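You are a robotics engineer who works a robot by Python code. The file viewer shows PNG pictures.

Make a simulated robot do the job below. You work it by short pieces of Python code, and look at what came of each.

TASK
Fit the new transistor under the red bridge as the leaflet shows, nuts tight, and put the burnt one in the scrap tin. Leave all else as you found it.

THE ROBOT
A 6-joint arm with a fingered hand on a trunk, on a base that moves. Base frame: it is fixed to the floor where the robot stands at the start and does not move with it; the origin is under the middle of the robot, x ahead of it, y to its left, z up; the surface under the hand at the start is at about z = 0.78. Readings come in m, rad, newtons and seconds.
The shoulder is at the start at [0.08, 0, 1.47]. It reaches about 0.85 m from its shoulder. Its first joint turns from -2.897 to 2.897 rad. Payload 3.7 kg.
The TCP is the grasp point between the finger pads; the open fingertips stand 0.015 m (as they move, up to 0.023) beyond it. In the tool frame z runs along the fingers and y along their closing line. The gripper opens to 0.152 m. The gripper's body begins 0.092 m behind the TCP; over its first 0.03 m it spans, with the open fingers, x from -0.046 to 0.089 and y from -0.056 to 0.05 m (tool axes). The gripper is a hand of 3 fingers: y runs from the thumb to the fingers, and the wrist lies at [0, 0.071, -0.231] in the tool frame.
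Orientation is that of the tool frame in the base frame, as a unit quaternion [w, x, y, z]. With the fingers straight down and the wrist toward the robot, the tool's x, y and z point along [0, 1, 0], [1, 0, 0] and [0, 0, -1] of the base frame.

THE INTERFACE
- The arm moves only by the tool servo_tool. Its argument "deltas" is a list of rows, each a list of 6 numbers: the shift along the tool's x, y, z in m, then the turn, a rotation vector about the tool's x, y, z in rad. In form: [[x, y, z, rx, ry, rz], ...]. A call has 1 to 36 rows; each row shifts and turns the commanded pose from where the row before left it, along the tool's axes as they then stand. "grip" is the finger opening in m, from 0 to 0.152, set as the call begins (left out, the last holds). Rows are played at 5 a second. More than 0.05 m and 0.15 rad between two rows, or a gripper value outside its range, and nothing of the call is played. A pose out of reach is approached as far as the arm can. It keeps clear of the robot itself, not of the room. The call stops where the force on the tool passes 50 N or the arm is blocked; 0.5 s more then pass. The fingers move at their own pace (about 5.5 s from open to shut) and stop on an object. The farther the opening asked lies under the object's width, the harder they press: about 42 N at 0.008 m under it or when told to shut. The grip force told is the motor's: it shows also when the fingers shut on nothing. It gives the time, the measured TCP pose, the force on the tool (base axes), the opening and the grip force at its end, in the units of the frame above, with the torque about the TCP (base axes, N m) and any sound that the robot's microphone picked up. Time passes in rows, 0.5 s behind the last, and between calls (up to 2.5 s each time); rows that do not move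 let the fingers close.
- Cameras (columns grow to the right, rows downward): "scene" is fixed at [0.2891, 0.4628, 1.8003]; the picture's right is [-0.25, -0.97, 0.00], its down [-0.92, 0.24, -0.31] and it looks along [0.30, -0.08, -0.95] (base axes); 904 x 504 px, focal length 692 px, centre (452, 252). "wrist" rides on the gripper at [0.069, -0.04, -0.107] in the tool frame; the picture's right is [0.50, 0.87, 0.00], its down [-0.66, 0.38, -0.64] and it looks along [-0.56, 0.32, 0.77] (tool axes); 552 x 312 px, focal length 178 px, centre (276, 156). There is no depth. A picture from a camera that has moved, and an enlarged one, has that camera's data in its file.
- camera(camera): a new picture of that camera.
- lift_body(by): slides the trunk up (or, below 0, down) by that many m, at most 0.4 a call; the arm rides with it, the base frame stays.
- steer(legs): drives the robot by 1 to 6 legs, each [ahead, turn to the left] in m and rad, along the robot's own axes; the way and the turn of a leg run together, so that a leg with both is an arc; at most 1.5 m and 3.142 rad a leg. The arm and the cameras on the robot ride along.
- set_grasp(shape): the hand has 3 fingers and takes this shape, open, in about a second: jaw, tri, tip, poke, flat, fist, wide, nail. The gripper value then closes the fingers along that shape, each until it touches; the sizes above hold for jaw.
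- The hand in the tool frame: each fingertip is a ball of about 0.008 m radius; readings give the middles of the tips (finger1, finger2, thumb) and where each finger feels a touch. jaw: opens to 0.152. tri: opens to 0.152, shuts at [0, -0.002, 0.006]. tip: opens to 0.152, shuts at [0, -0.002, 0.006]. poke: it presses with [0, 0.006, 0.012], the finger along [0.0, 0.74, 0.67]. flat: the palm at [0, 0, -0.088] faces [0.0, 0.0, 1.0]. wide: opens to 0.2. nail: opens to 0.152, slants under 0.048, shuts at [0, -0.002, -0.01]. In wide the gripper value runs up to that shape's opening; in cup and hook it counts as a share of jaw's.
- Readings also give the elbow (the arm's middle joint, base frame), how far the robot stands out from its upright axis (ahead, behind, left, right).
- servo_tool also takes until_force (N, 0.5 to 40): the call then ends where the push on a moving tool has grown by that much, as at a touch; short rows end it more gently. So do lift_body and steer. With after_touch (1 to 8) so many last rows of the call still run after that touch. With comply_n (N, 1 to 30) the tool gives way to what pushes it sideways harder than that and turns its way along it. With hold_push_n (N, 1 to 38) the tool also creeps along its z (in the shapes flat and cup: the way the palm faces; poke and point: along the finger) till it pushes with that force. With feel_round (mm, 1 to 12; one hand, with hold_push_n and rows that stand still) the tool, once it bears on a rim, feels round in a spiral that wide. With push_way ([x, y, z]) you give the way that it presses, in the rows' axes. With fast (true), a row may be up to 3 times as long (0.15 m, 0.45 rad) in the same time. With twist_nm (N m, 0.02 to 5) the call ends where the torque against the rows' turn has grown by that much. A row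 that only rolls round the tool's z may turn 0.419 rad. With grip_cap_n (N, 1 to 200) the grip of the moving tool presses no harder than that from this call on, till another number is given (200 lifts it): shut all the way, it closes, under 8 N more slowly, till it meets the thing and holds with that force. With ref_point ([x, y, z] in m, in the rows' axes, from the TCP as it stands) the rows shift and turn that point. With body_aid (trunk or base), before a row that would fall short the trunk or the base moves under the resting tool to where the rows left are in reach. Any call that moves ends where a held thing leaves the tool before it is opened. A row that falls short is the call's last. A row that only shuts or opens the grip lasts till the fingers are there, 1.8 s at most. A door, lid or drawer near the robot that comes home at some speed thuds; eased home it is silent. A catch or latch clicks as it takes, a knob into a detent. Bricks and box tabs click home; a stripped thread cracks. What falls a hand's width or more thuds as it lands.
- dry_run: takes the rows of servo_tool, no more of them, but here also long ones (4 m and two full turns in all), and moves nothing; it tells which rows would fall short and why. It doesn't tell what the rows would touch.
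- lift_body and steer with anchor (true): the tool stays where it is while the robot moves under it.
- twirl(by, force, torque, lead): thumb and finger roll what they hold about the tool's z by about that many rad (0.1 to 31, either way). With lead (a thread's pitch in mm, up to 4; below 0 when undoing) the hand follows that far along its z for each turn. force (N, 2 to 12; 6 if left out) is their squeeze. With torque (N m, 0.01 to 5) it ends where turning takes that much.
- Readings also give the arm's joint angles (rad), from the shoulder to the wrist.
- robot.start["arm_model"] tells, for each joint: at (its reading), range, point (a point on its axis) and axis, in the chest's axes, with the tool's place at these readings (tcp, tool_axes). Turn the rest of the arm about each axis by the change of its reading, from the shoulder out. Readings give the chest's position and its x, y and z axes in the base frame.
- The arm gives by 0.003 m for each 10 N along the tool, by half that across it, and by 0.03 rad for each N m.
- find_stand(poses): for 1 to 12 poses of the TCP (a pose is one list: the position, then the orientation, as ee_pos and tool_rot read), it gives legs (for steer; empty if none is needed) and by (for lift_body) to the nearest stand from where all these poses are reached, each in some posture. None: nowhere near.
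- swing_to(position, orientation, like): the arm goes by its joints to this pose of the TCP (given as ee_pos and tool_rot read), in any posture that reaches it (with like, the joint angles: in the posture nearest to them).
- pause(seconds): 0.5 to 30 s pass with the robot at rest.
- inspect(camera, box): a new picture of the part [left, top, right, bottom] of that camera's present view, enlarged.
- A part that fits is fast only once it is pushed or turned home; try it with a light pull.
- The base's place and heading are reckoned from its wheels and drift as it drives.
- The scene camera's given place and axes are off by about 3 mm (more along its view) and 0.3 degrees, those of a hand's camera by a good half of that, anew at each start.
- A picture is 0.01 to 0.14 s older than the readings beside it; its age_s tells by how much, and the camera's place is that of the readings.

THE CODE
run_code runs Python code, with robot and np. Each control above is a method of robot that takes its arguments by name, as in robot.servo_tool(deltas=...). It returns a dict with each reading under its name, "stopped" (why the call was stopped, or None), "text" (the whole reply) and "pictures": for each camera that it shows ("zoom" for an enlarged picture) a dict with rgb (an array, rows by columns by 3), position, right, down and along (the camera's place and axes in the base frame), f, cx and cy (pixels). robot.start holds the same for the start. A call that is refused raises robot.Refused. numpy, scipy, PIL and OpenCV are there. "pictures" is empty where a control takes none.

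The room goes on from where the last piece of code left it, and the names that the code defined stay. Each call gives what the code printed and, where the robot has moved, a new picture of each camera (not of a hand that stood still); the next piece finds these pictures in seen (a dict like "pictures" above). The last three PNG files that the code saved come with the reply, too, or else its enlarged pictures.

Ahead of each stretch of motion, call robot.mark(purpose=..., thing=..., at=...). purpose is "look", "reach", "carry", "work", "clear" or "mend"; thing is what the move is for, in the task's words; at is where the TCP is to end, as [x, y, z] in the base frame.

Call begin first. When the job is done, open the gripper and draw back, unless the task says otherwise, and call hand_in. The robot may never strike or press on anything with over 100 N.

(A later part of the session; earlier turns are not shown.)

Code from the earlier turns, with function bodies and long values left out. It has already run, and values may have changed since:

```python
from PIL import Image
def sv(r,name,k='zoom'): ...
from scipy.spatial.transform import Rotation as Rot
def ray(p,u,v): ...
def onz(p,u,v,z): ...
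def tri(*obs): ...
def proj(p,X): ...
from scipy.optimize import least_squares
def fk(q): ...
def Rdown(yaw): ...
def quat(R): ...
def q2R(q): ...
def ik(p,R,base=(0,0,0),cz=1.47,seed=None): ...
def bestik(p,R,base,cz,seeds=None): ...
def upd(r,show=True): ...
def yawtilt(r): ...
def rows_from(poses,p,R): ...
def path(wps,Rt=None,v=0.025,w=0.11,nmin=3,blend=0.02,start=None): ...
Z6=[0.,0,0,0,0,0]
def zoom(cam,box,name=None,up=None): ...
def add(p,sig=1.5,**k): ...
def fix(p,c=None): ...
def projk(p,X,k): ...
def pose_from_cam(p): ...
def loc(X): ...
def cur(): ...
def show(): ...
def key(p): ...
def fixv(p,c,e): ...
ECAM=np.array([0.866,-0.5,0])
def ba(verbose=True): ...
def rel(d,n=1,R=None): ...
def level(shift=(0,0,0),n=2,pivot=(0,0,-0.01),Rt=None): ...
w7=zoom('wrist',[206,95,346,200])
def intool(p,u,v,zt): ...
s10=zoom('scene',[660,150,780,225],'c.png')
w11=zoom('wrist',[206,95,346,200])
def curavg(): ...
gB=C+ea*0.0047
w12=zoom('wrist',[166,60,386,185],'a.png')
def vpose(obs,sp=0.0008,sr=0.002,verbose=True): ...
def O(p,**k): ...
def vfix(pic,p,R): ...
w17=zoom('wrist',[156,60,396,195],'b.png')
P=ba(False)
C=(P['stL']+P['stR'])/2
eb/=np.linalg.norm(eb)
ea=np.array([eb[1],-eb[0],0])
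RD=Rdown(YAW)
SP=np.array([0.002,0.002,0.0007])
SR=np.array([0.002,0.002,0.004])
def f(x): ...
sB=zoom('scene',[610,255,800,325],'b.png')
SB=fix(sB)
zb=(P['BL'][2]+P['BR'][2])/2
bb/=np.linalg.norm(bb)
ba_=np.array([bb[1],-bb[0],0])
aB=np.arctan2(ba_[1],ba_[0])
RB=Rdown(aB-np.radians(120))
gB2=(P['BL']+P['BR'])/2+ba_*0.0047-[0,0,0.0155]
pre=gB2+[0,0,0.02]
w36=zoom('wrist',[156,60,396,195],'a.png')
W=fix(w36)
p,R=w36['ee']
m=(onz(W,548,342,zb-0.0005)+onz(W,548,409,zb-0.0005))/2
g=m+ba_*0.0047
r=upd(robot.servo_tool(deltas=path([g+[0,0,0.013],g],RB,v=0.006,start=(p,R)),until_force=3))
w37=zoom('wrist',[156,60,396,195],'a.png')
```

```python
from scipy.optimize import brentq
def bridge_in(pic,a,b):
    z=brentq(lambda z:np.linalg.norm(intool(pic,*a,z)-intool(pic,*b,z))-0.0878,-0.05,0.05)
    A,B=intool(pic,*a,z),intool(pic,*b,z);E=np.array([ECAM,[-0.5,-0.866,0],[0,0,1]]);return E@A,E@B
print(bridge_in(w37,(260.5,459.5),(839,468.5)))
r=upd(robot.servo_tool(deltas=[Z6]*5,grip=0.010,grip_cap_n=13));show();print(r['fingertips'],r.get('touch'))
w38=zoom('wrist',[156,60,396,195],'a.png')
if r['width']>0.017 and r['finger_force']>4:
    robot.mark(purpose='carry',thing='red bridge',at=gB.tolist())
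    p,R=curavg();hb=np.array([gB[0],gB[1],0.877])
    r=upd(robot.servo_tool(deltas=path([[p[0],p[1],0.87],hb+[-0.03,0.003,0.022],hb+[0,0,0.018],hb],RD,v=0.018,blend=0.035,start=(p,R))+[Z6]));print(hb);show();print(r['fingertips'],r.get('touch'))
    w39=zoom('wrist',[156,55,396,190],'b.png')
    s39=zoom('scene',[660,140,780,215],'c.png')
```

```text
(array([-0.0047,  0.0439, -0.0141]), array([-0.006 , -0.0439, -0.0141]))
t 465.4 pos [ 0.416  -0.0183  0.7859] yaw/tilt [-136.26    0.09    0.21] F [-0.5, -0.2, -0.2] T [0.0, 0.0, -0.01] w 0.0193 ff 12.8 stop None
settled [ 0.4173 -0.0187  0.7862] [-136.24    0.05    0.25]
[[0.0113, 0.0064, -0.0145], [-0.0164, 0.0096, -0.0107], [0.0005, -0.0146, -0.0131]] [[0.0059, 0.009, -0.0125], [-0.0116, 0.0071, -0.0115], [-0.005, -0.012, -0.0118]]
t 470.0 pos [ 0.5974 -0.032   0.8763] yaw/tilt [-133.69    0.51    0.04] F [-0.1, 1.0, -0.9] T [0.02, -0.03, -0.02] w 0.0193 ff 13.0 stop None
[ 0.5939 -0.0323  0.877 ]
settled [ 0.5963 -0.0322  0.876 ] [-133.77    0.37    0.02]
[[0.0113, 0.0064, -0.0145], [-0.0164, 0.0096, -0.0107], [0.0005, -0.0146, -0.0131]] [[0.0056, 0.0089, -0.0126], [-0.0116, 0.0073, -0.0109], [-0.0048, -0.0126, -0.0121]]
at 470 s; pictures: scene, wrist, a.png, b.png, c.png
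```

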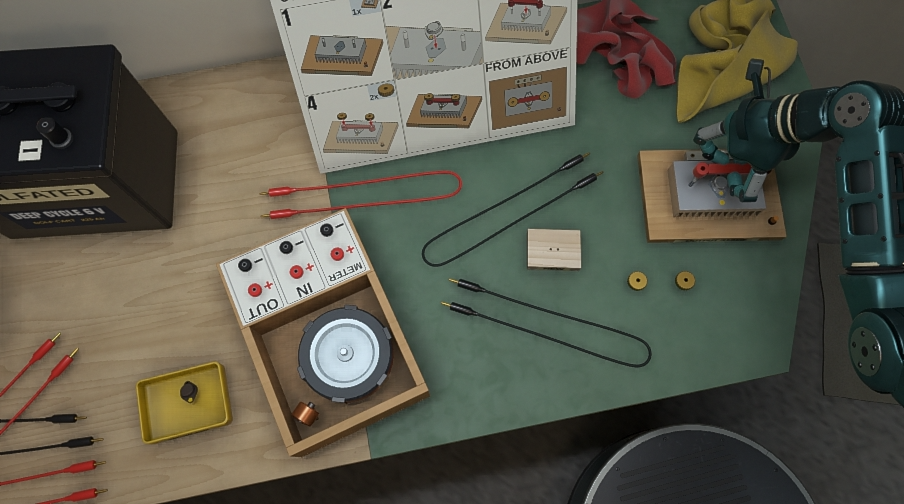

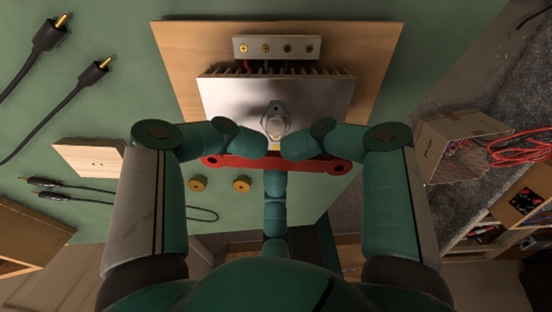

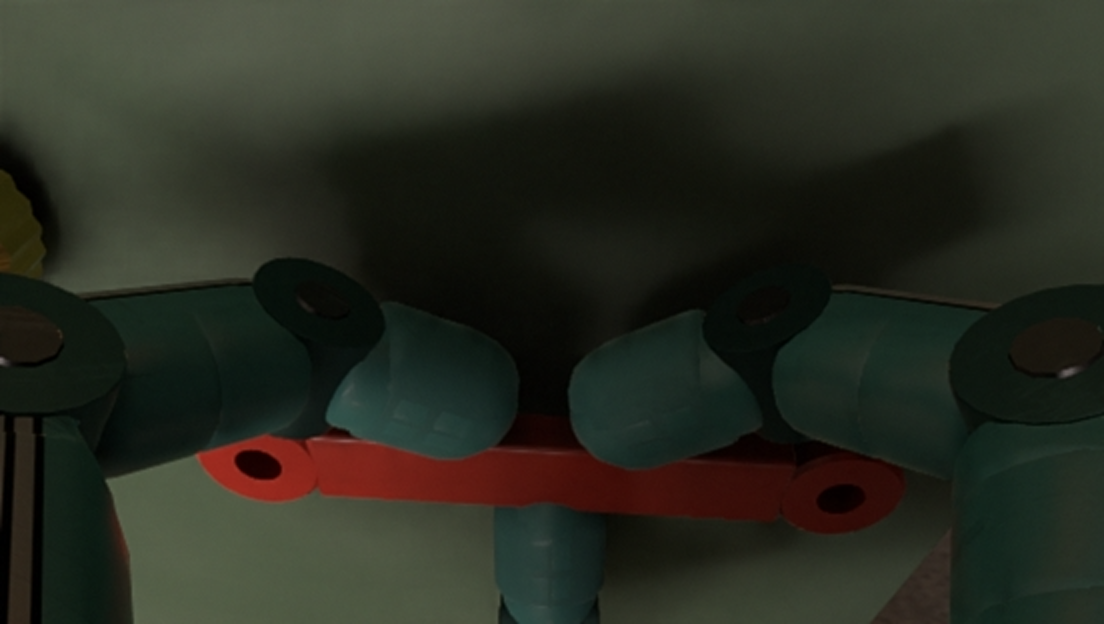

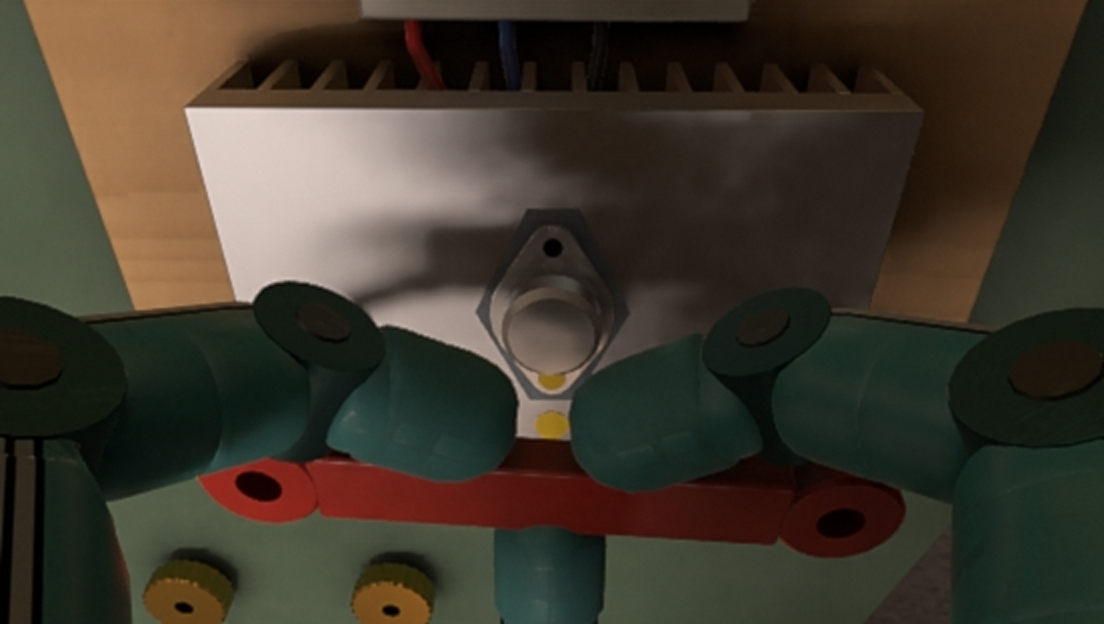

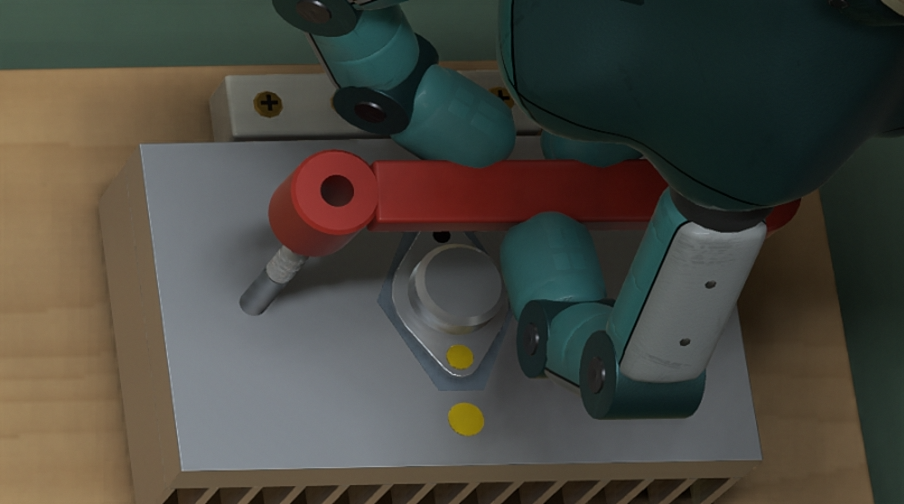

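```python
wa=zoom('wrist',[192,135,282,186],'a.png')
wb_=zoom('wrist',[272,138,362,189],'b.png')
sa=zoom('scene',[686,150,756,189],'c.png')
pH,RH=vpose(O(w39,sFL=(185,107),sFR=(924,113),dot=(551.5,425),mFL=(527,209),mFR=(580,209)),SP,SR)
```

```text
vpose [ 0.596 -0.033  0.876] [-133.51    0.37    0.03] corr [-0.0003 -0.0008 -0.0001  0.0002 -0.0001  0.0045] res [-0.1  0.6 -0.1 -0.2  0.5 -0.1 -0.3 -0.3  0.2 -0. ]
at 470 s; pictures: a.png, b.png, c.png
```

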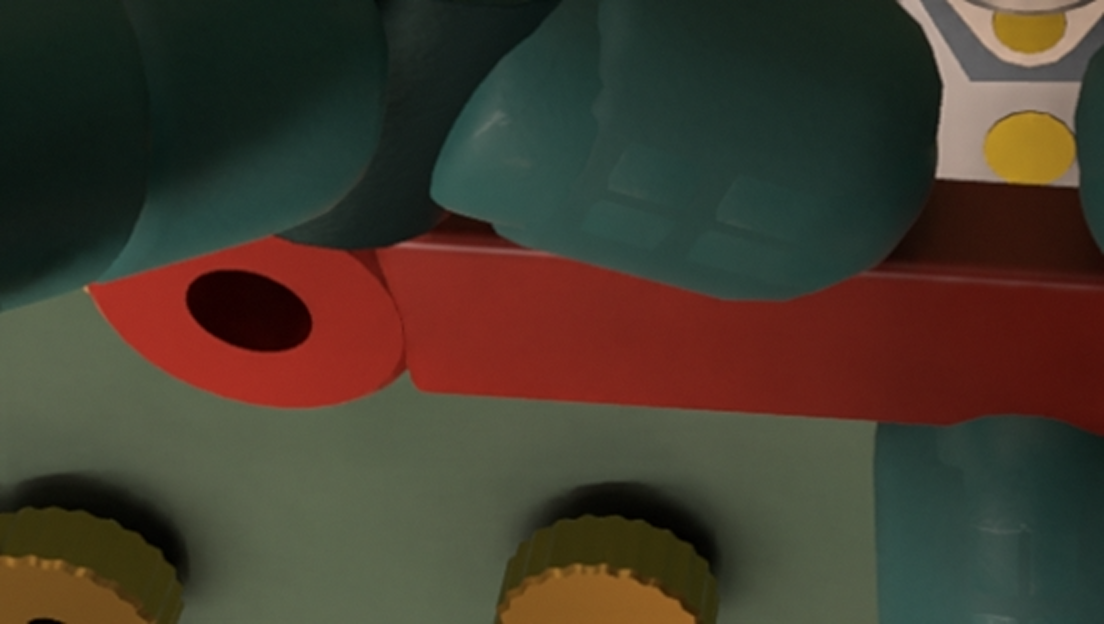

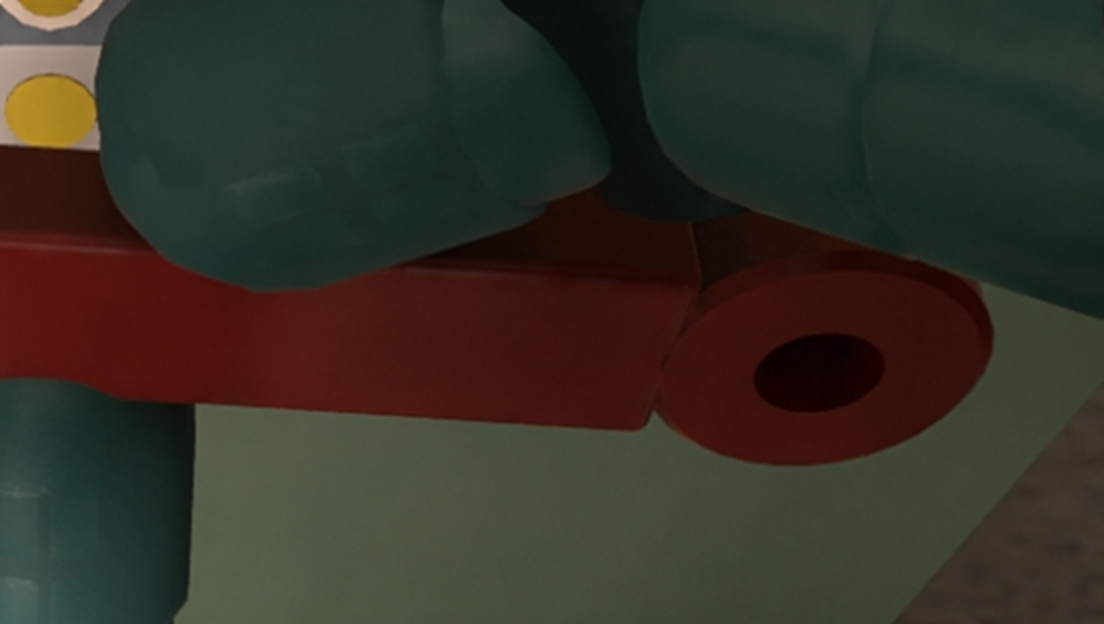

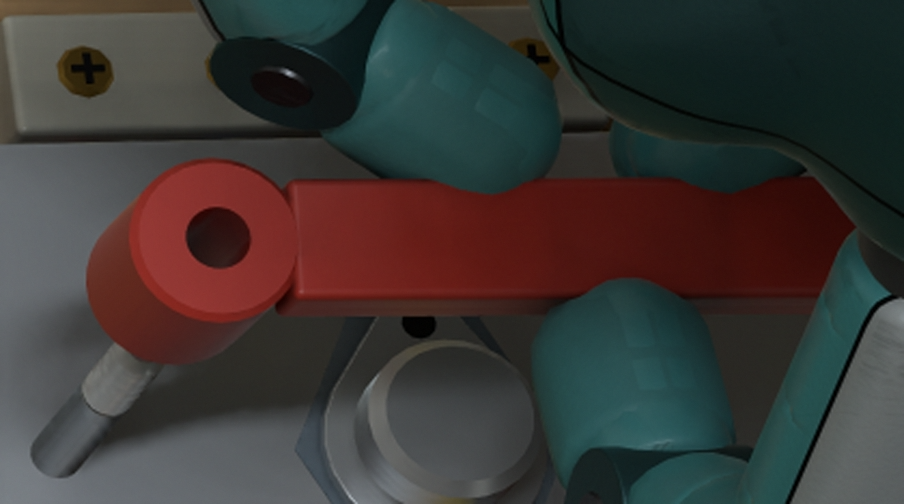

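```python
def dline(cam,A,B,uv):
    a,b=proj(cam,A),proj(cam,B);d=(b-a)/np.linalg.norm(b-a);e=np.array(uv)-a;return d[0]*e[1]-d[1]*e[0]
TH=np.linspace(0,2*np.pi,180)
def circ(cam,T,c,rad):
    X=T(np.array([c[0]+rad*np.cos(TH),c[1]+rad*np.sin(TH),np.full_like(TH,c[2])]).T)-cam['position'];z=X@cam['along']
    return cam['cx']+cam['f']*(X@cam['right'])/z,cam['cy']+cam['f']*(X@cam['down'])/z
HS=0.0439
def bres(x,m,feats):
    Rm=Rot.from_euler('ZXY',x[3:6]).as_matrix();T=lambda v:np.array(v)@Rm.T+x[:3]
    a1,t1,t2,rb,hb_,rh=m;out=[]
    for cam,kind,val in feats:
        if kind in('hL','hR'): out+=list(proj(cam,T([0,HS if kind=='hL' else -HS,0]))-val)
        elif kind in('ft','nt','fb','nb'):
            xx=a1 if kind[0]=='f' else -a1;zz=-t1 if kind[1]=='t' else -t2
            out.append(dline(cam,T([xx,0.03,zz]),T([xx,-0.03,zz]),val))
        else:
            side,lev,ext=kind.split('_');u,v=circ(cam,T,[0,HS if side=='L' else -HS,{'t':-0.0008,'b':-hb_,'h':0}[lev]],rh if lev=='h' else rb)
            out.append({'l':u.min(),'r':u.max(),'u':v.min(),'d':v.max()}[ext]-val)
    return np.array(out)
p12,R12=vpose(O(w12,sFL=(103,126),sFR=(1027,128),sNL=(232,537),sNR=(887,538),dot=(560,497),stL=(254,486),stR=(870,487),mFL=(531,246),mFR=(597,246)),verbose=False)
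A_,B_=fix(s10),vfix(w12,p12,R12)
REF=[(A_,'hL',(281,203)),(A_,'hR',(678,195)),(A_,'ft',(316,176.5)),(A_,'ft',(630,170.5)),(A_,'nb',(310,246.5)),(A_,'nb',(608,240.5)),(A_,'L_t_l',235),(A_,'L_t_d',247),(A_,'L_t_u',167),(A_,'L_b_l',212),(A_,'L_b_d',273),(A_,'R_t_r',717.5),(A_,'R_b_d',265.5),
     (B_,'nt',(340,464.5)),(B_,'nt',(785,465)),(B_,'fb',(560,368.5))]
Wa,Wb,Sa,S9=vfix(wa,pH,RH),vfix(wb_,pH,RH),fix(sa),fix(s39)
NOW=[(Wa,'hL',(249,310.5)),(Sa,'hL',(218.5,237.5)),(Wb,'hR',(819.5,372.5)),(Sa,'ft',(291,181)),(Sa,'ft',(806,177)),(Sa,'nb',(282,316)),(Sa,'nb',(820,312.5)),(Sa,'L_t_l',130),(Sa,'L_t_u',158),(Sa,'L_t_d',323),(Sa,'L_b_l',86),(Sa,'L_b_d',365),(S9,'R_t_r',801),
     (Wa,'nt',(423,392)),(Wa,'nt',(876,421)),(Wb,'nt',(196,404)),(Wb,'nt',(638,431)),(Wa,'fb',(1000,183)),(Wa,'L_h_u',269),(Wa,'L_h_d',352),(Wa,'L_h_l',186),(Wa,'L_h_r',312),(Wb,'R_h_u',333),(Wb,'R_h_d',412),(Wb,'R_h_l',754),(Wb,'R_h_r',885)]
aS=np.arctan2(ea[1],ea[0])
def f(x): return np.r_[bres(x[:6],x[12:],NOW)/1.3,bres(x[6:12],x[12:],REF)/0.7,x[10:12]/0.002,(x[8]-0.8521)/0.0003]
s=least_squares(f,[C[0],C[1],0.89,aS,0,0,C[0],C[1],0.852,aS,0,0,0.0067,0.0006,0.008,0.0095,0.018,0.0035],x_scale=1e-3)
x=s.x;MB=x[12:];sd=np.sqrt(np.diag(np.linalg.inv(s.jac.T@s.jac)))
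print(loc(x[:3]),np.degrees(x[3:6]-[aS,0,0]),sd[:3],np.degrees(sd[3:6]));print(loc(x[6:9]),np.degrees(x[9:12]-[aS,0,0]),MB);print(np.round(s.fun,1))
xb=x[:6].copy();xref=x[6:12].copy()
```

```text
[0.     0.0003 0.8925] [-1.9594 -2.6994 -6.5975] [0.     0.     0.0001] [0.07   0.0798 0.5015]
[-0.0002 -0.0003  0.8516] [ 0.0714 -0.0374 -0.0163] [0.0068 0.0005 0.0074 0.0096 0.0167 0.0035]
[ 0.3  0.8  0.7  0.3 -0.7  0.6  0.7  0.8 -0.2  0.1 -0.5 -0.2 -0.2  1.4
  0.4  1.   0.3  0.2  0.7 -0.3  1.  -0.   0.3  0.2 -0.  -0.5  0.5 -0.1
 -0.7 -0.8  2.3 -2.7  1.8  0.1  0.9  1.6  1.9  1.1 -1.4 -1.   1.4  1.5
  1.1  0.4 -0.1 -0.4 -0.3 -0.3 -0.1 -1.8]
at 470 s; pictures: none, as the robot has not moved
```

```python
xb[5]=np.radians(-6.2)
Rb=Rot.from_euler('ZXY',xb[3:6]).as_matrix()
inR=RH.T@Rb;inP=RH.T@(xb[:3]-pH)
Rbt=Rot.from_euler('Z',aS).as_matrix()
RHt=Rbt@inR.T;Cb=np.array([C[0],C[1],0])-eb*0.0001
pHt=Cb+[0,0,0.8852]-RHt@inP;print(pH,pHt)
rows=path([pHt],RHt,v=0.003,w=0.035,start=(pH,RH))
print(robot.dry_run(deltas=rows+rel([0,0,-0.035],1,RHt))['text'])
r=upd(robot.servo_tool(deltas=rows+[Z6],until_force=3));show()
w40=zoom('wrist',[156,55,396,190],'b.png')
sa2=zoom('scene',[686,150,756,189],'c.png')
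s40=zoom('scene',[660,140,780,215],'a.png')
```

```text
[ 0.596 -0.033  0.876] [ 0.5944 -0.0319  0.868 ]
every row is in reach
fingertips at the last pose, as now bent (base frame): [[0.599, -0.044, 0.846], [0.577, -0.028, 0.847], [0.605, -0.021, 0.846]]
t 471.6 pos [ 0.5947 -0.0323  0.8672] yaw/tilt [-131.89   -5.22    3.96] F [0.2, 0.4, -0.7] T [0.04, 0.0, 0.0] w 0.0193 ff 12.9 stop None
settled [ 0.594  -0.0311  0.8696] [-132.01   -5.25    3.91]
at 472 s; pictures: scene, wrist, b.png, c.png, a.png
```

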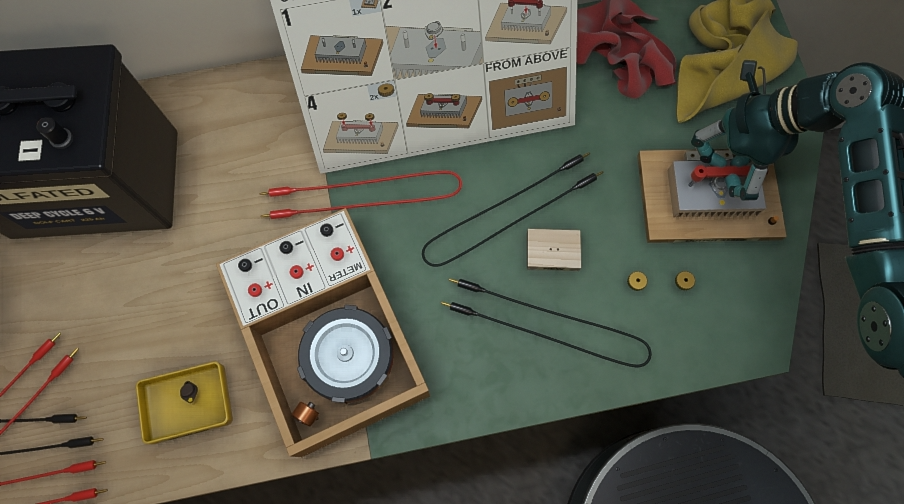

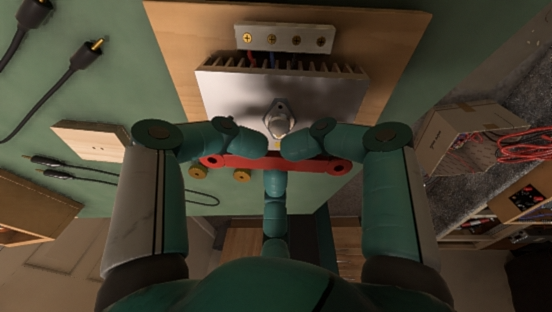

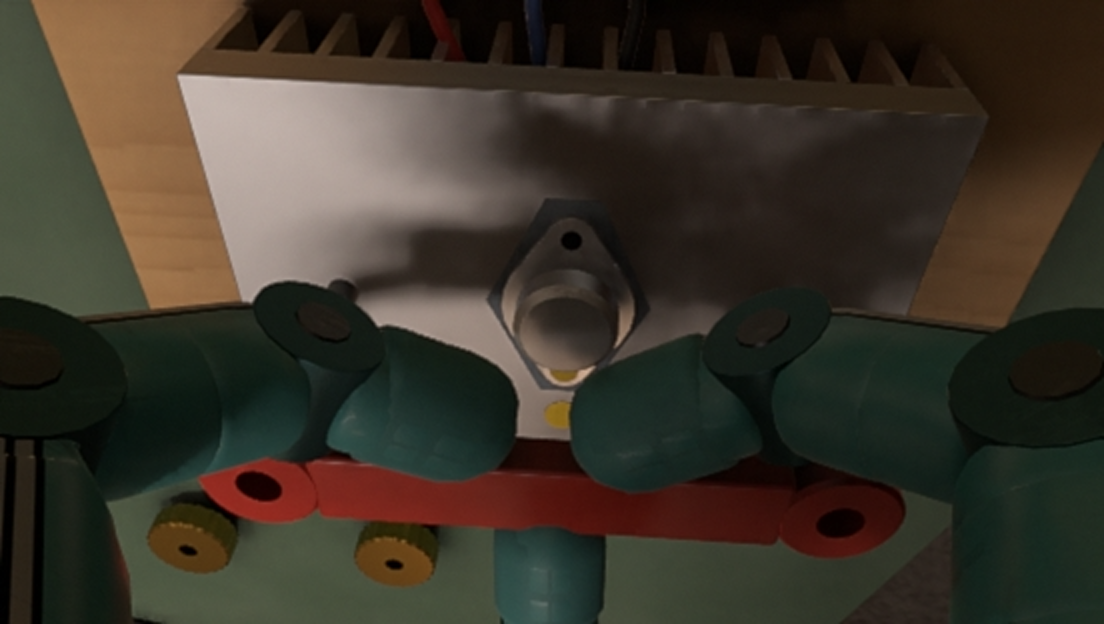

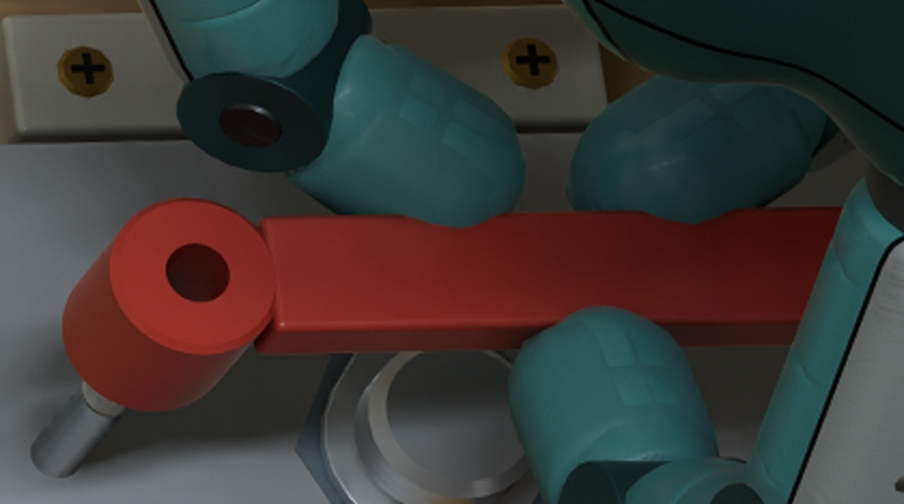

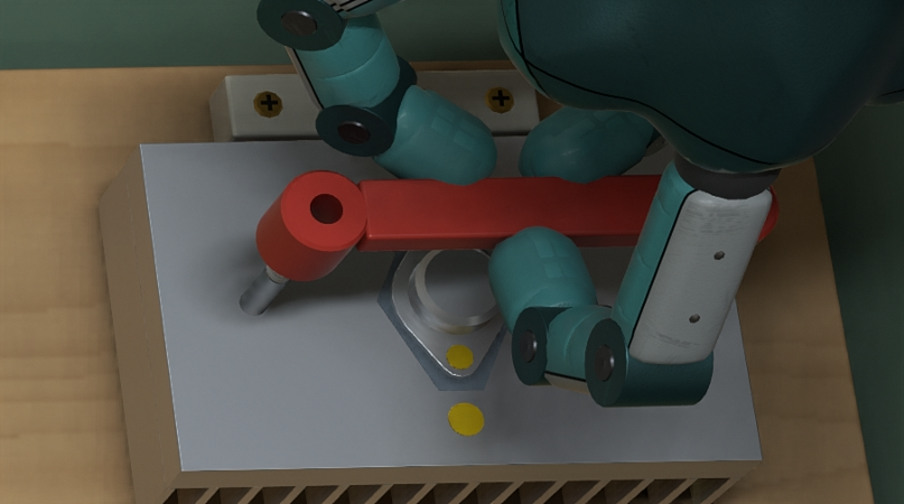

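```python
pH,RH=vpose(O(w40,sFL=(177,73),sFR=(988,117),dot=(560,414),mFL=(546,198),mFR=(603,201),mNL=(539,388)),SP*[1,1,1.5],SR)
W0,Sa,S9=vfix(w40,pH,RH),fix(sa2),fix(s40)
NOW=[(W0,'hL',(258.7,486)),(Sa,'hL',(198,272.5)),(W0,'hR',(840.5,522.5)),(Sa,'ft',(266,217.5)),(Sa,'ft',(838,207)),(Sa,'nb',(260,354)),(Sa,'nb',(790,344)),(Sa,'L_t_l',109),(Sa,'L_t_u',197.5),(Sa,'L_t_d',356),(Sa,'L_b_l',62.5),(Sa,'L_b_d',412),(S9,'R_t_r',779),
     (W0,'nt',(325,516.5)),(W0,'nt',(772,544.5))]
s=least_squares(lambda x:bres(x,MB,NOW),xb,x_scale=1e-3);x=s.x
print(loc(x[:3]),np.degrees(x[3:6]-[aS,0,0]),np.round(s.fun,1))
for nm,(pp,Rb) in dict(fit=(x[:3],Rot.from_euler('ZXY',x[3:6]).as_matrix()),hand=(pH+RH@inP,RH@inR)).items():
    print(nm,loc(pp+Rb@[0,HS,-0.018]),loc(pp+Rb@[0,-HS,-0.018]))
print(loc(P['stL']),loc(P['stR']))
```

```text
vpose [ 0.5942 -0.031   0.8683] [-131.72   -5.27    3.89] corr [ 0.0001  0.0001 -0.0013  0.0001  0.0001  0.0049] res [ 0.   0.2 -0.5  0.3  1.8 -0.2 -1.  -0.6 -0.3 -0.5  0.5  0.6]
[-0.0004  0.001   0.8852] [-0.0853 -0.1919 -0.3417] [-0.4 -0.   0.1  0.7 -1.1  0.1 -0.1  0.5 -0.5 -0.2  0.3 -0.  -0.8  0.6
 -0.2  0.1  0.5  0.1]
fit [-0.0002  0.0448  0.8671] [-0.0004 -0.043   0.8674]
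hand [-0.0004  0.0447  0.8672] [-0.0004 -0.0431  0.8677]
[-0.0001  0.0438  0.8644] [ 0.0001 -0.0438  0.8644]
at 472 s; pictures: none, as the robot has not moved
```

```python
rows=rel(ea*0.0003-eb*0.0010+[0,0,-0.0012],2,RH)+rel([0,0,-0.008],6,RH)+rel([0,0,-0.024],10,RH)
r=upd(robot.servo_tool(deltas=rows,until_force=3.5));show();print(r['fingertips'],r.get('touch'));print(r['text'].split('chest axes')[1])
w41=zoom('wrist',[156,55,396,190],'b.png')
s41=zoom('scene',[660,150,780,225],'a.png')
```

```text
t 476.0 pos [ 0.594  -0.0324  0.8376] yaw/tilt [-131.89   -5.22    3.96] F [-0.2, 0.4, 0.1] T [0.0, -0.02, -0.01] w 0.0187 ff 12.2 stop stopped in row 18: the force on the tool changed by as much as was asked; the commanded pose now lies on the row's line, as far along as the tool got
settled [ 0.5944 -0.0324  0.8381] [-131.97   -5.23    3.97]
[[0.0113, 0.0064, -0.0145], [-0.0164, 0.0096, -0.0107], [0.0005, -0.0146, -0.0131]] [[0.0057, 0.0089, -0.0133], [-0.0112, 0.0071, -0.0111], [-0.0051, -0.0115, -0.0124]]
: [[1.0, -0.0022, 0.0001], [0.0022, 1.0, 0.0], [-0.0001, 0.0, 1.0]]
stopped in row 18: the force on the tool changed by as much as was asked; the commanded pose now lies on the row's line, as far along as the tool got
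at 476 s; pictures: scene, wrist, b.png, a.png
```

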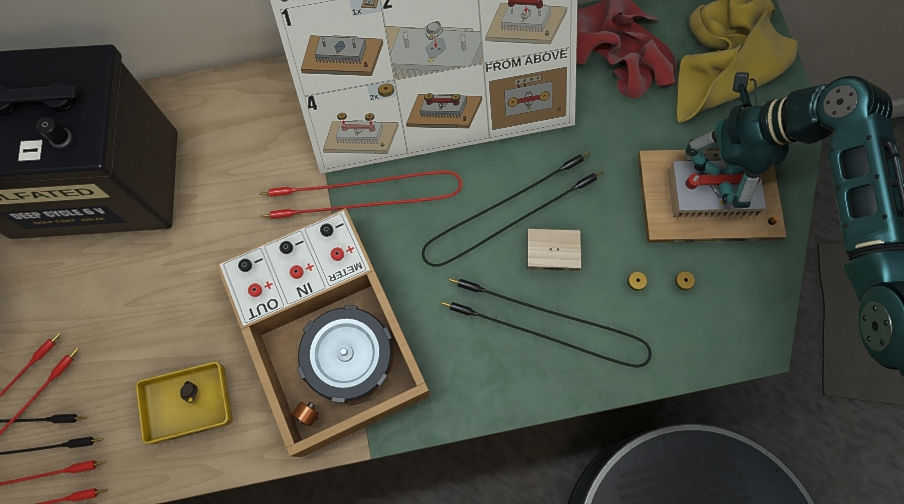

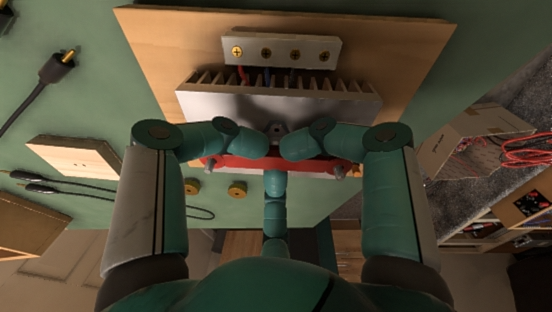

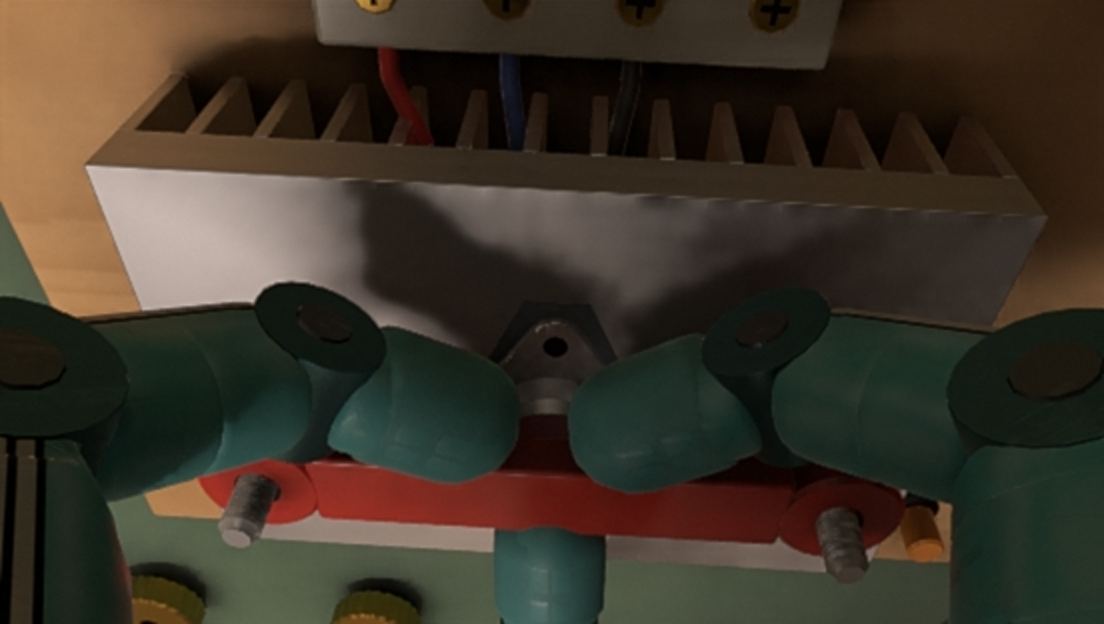

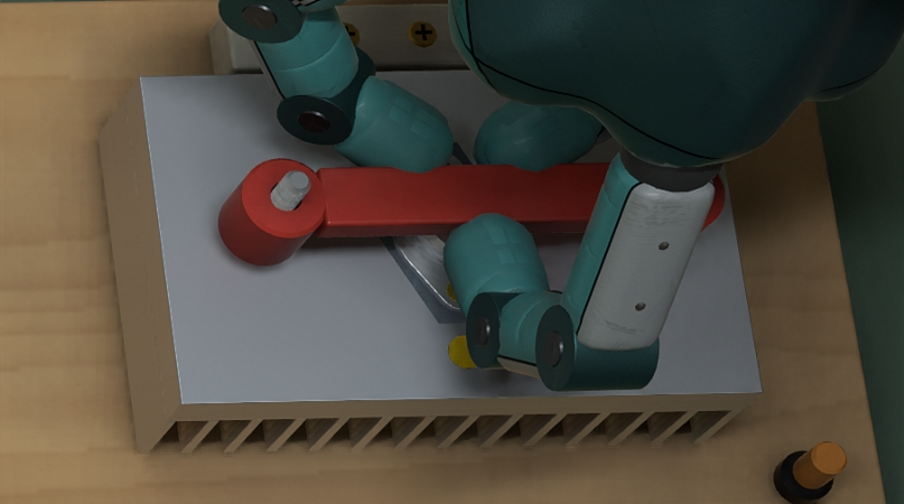

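```python
robot.mark(purpose='clear',thing='red bridge',at=[gB[0],gB[1],0.885])
r=upd(robot.servo_tool(deltas=[Z6],grip=0.040));print(r['text'].split('chest axes')[1])
gR=P['NR'].copy();gR[2]=0.782
robot.mark(purpose='reach',thing='right nut',at=gR.tolist())
p,R=curavg();pre=gR+[0,0,0.02]
r=upd(robot.servo_tool(deltas=path([[p[0],p[1],0.895],[pre[0],pre[1],0.86],pre],RD,v=0.024,blend=0.03,start=(p,R))));print(pre);show()
w42=zoom('wrist',[206,95,346,200],'a.png')
s42=zoom('scene',[660,150,780,225],'b.png')
```

```text
t 477.2 pos [ 0.5941 -0.0326  0.8376] yaw/tilt [-131.89   -5.22    3.96] F [0.0, 0.0, 0.1] T [0.02, 0.05, 0.02] w 0.0397 ff 0.0 stop None
: [[1.0, -0.0023, 0.0], [0.0023, 1.0, 0.0], [0.0, 0.0, 1.0]]
t 480.5 pos [0.468  0.0557 0.8047] yaw/tilt [-133.69   -0.02    0.26] F [-0.3, 0.3, 0.3] T [-0.06, -0.02, -0.03] w 0.0398 ff 0.1 stop None
[0.4677 0.0551 0.802 ]
settled [0.4668 0.0544 0.8045] [-133.59   -0.08    0.37]
at 480 s; pictures: scene, wrist, a.png, b.png
```

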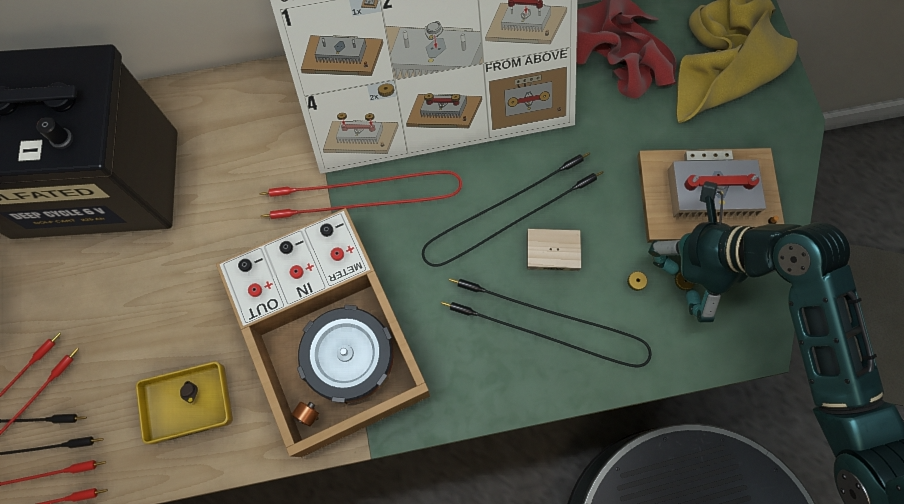

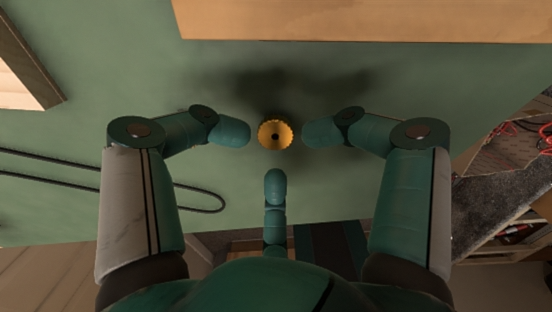

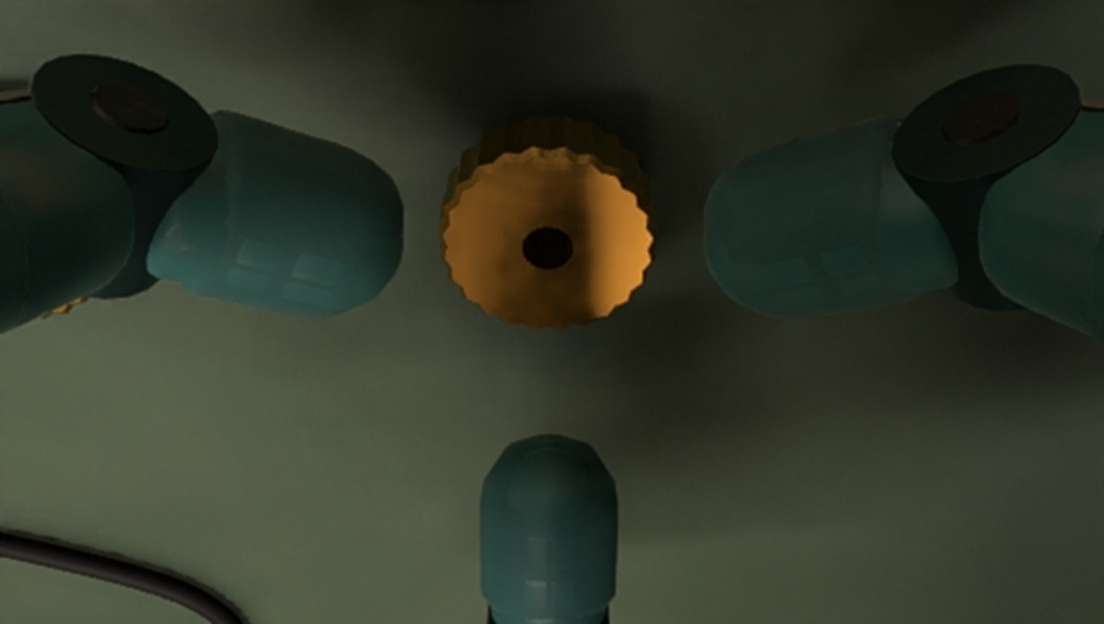

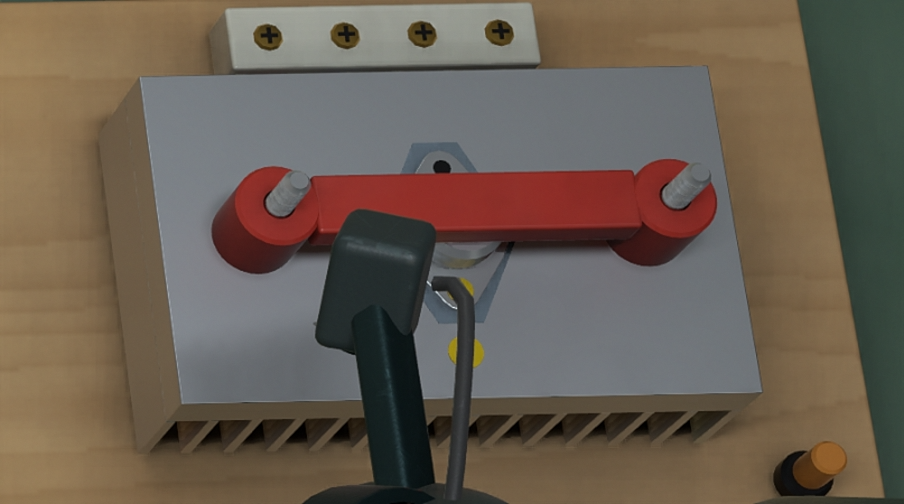

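```python
p,R=w42['ee'];g=onz(fix(w42),547.5,248,0.7972);print(g);g[2]=0.7817
r=upd(robot.servo_tool(deltas=path([g+[0,0,0.012],g],RD,v=0.006,start=(p,R)),until_force=3));show()
w43=zoom('wrist',[206,95,346,200])
r=upd(robot.servo_tool(deltas=[Z6]*5,grip=0.016,grip_cap_n=9));show();print(r['fingertips'],r.get('touch'))
w44=zoom('wrist',[206,95,346,200])
Image.fromarray(np.hstack([w43['rgb'][:,276:828],w44['rgb'][:,276:828]])).save('a.png')
if r['width']>0.021 and r['finger_force']>3:
    hv=P['stR'].copy();hv[2]=0.872
    robot.mark(purpose='carry',thing='right nut',at=[hv[0],hv[1],0.855])
    p,R=curavg()
    r=upd(robot.servo_tool(deltas=path([[p[0],p[1],0.865],hv+[-0.02,0.02,0.02],hv+[0,0,0.018],hv],RD,v=0.02,blend=0.035,start=(p,R))+[Z6]));print(hv);show();print(r['fingertips'],r.get('touch'))
    w45=zoom('wrist',[100,50,340,185],'b.png')
    w45z=zoom('wrist',[206,95,346,200])
    s45=zoom('scene',[715,150,795,200],'c.png')
```

```text
[0.4671 0.0548 0.7972]
t 482.1 pos [0.4673 0.0555 0.7792] yaw/tilt [-133.58    0.15    0.06] F [0.0, 0.0, -0.4] T [0.02, -0.01, -0.02] w 0.0398 ff 0.0 stop None
settled [0.4662 0.0565 0.7804] [-133.53    0.16   -0.05]
t 484.2 pos [0.4676 0.0555 0.7791] yaw/tilt [-133.58    0.15    0.06] F [-0.8, 0.2, -0.8] T [-0.02, 0.03, -0.03] w 0.0245 ff 9.0 stop None
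settled [0.4665 0.0565 0.7803] [-133.53    0.19   -0.07]
[[0.017, 0.0102, -0.0102], [-0.0161, 0.0089, -0.0109], [-0.0008, -0.0199, -0.011]] [[0.0128, 0.0059, -0.0107], [-0.0111, 0.0065, -0.0111], [-0.0005, -0.014, -0.0106]]
t 488.5 pos [ 0.5797 -0.0741  0.8721] yaw/tilt [-133.54    0.09   -0.4 ] F [0.1, -0.6, 0.1] T [0.01, 0.0, -0.02] w 0.0242 ff 8.8 stop None
[ 0.5791 -0.074   0.872 ]
settled [ 0.5781 -0.0752  0.8732] [-133.59    0.04   -0.44]
[[0.0175, 0.0097, -0.0104], [-0.0168, 0.0101, -0.0092], [-0.0008, -0.0199, -0.011]] [[0.0118, 0.0066, -0.0112], [-0.011, 0.0066, -0.0095], [-0.0013, -0.0142, -0.0105]]
at 488 s; pictures: scene, wrist, a.png, b.png, c.png
```

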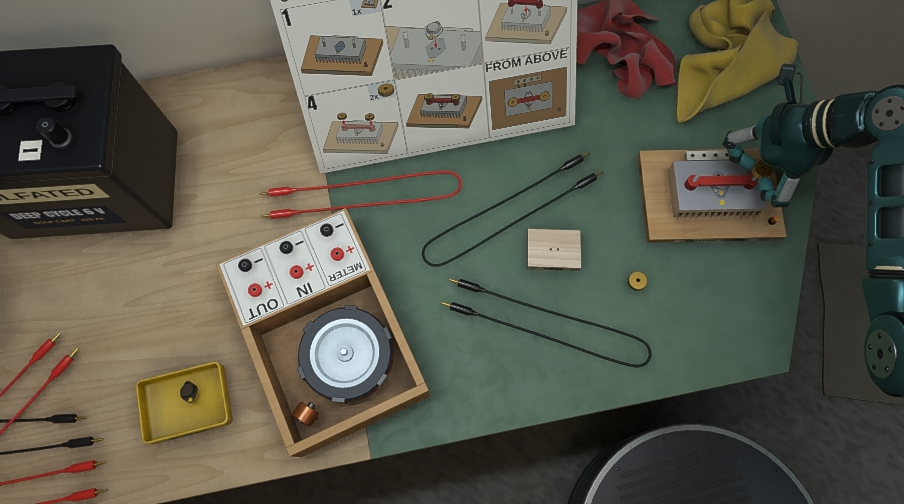

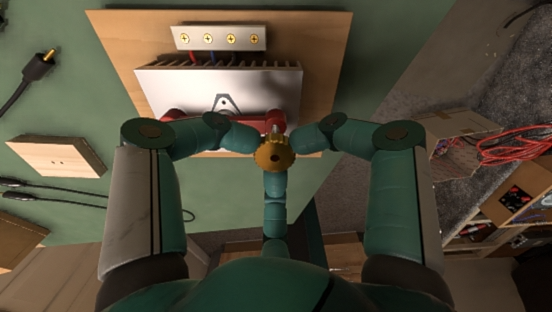

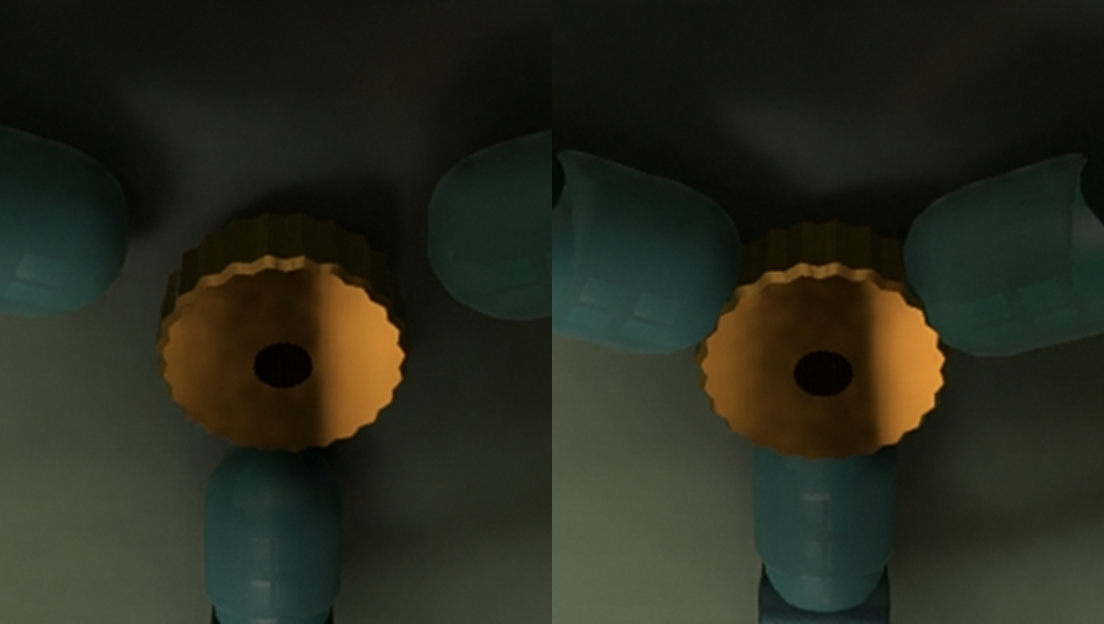

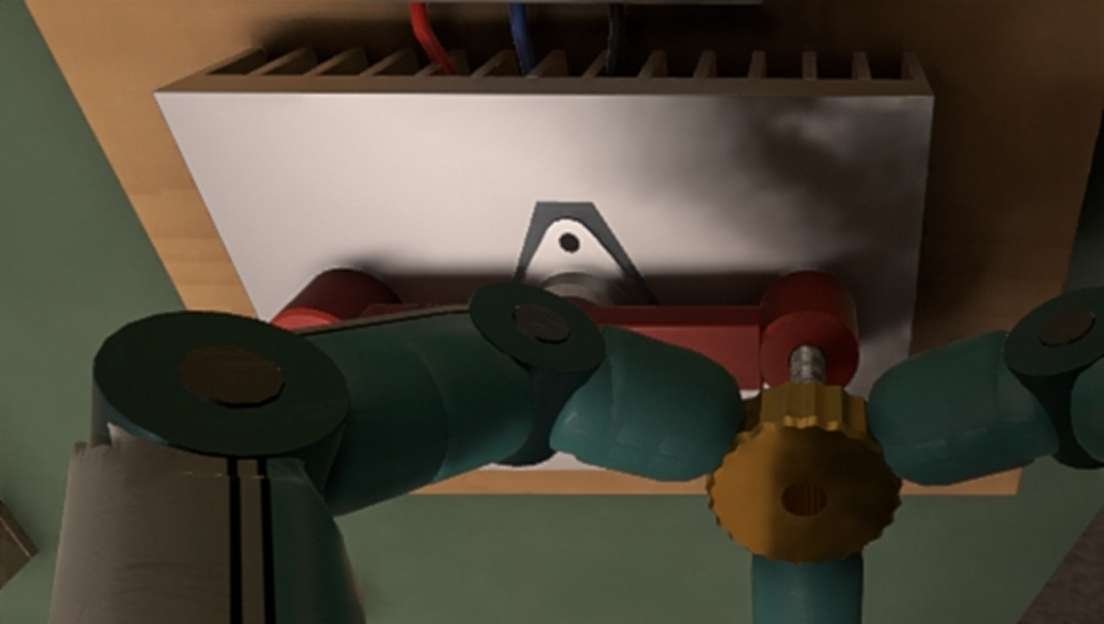

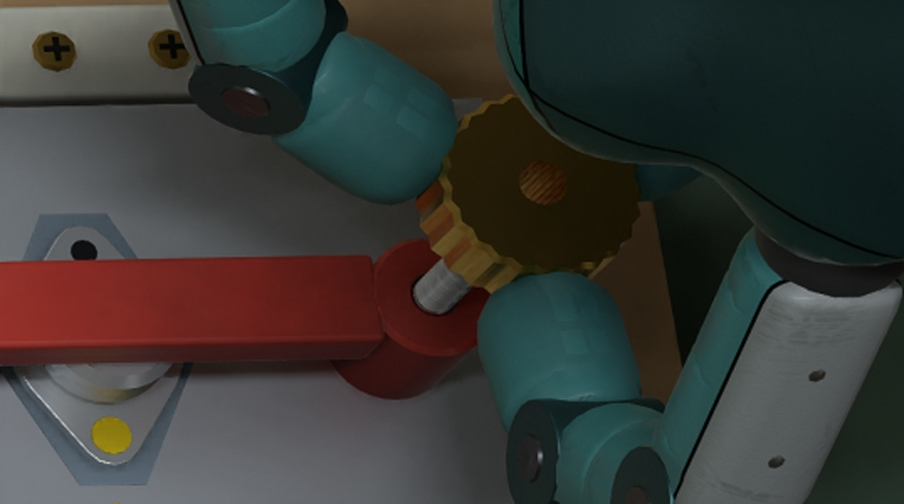

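```python
p,R=vpose(O(w45,sFL=(155,92),sFR=(935,97),mFL=(538,202),mFR=(591,202)),SP,SR)
top,e=tri((vfix(w45,p,R),804,498),(fix(s45),543.5,182.5));print(top,e,R.T@(top-p))
sR=(P['stR']+P['nR'])/2;bot=top+R@[0,0,0.014];d=sR-bot;d[2]=0;print(bot,d)
gap=bot[2]-P['stR'][2];print(gap)
rows=rel(d+[0,0,-(gap-0.002)],3,R)+rel([0,0,-0.016],13,R)
r=upd(robot.servo_tool(deltas=rows,until_force=3));show();print(r['fingertips'],r.get('touch'));print(r['text'].split('chest axes')[1])
w46=zoom('wrist',[100,50,340,185],'b.png')
s46=zoom('scene',[715,150,795,200],'c.png')
```

```text
vpose [ 0.5792 -0.0742  0.8728] [-133.45    0.05   -0.42] corr [ 0.0011  0.001  -0.0004  0.0003 -0.0002  0.0025] res [-0.2  0.8 -0.6  0.3 -1.2 -0.8  2.  -0.6]
[ 0.5793 -0.0736  0.8905] [0.0002, 0.0002] [-0.0002 -0.0004 -0.0177]
[ 0.5793 -0.0737  0.8765] [-0.0004 -0.0004  0.    ]
0.012057295040019622
t 490.6 pos [ 0.5776 -0.0738  0.8591] yaw/tilt [-133.54    0.09   -0.4 ] F [0.2, -0.9, 0.4] T [0.02, 0.0, 0.01] w 0.0239 ff 9.3 stop stopped in row 8: the force on the tool changed by as much as was asked; the commanded pose now lies on the row's line, as far along as the tool got
settled [ 0.5782 -0.0743  0.8598] [-133.56    0.05   -0.44]
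[[0.0173, 0.01, -0.0095], [-0.0161, 0.0091, -0.0098], [-0.0008, -0.0199, -0.011]] [[0.0115, 0.0059, -0.0102], [-0.0105, 0.0074, -0.0105], [-0.0021, -0.0139, -0.0104]]
: [[1.0, -0.0023, 0.0], [0.0023, 1.0, 0.0001], [0.0, -0.0001, 1.0]]
stopped in row 8: the force on the tool changed by as much as was asked; the commanded pose now lies on the row's line, as far along as the tool got
at 491 s; pictures: scene, wrist, b.png, c.png
```

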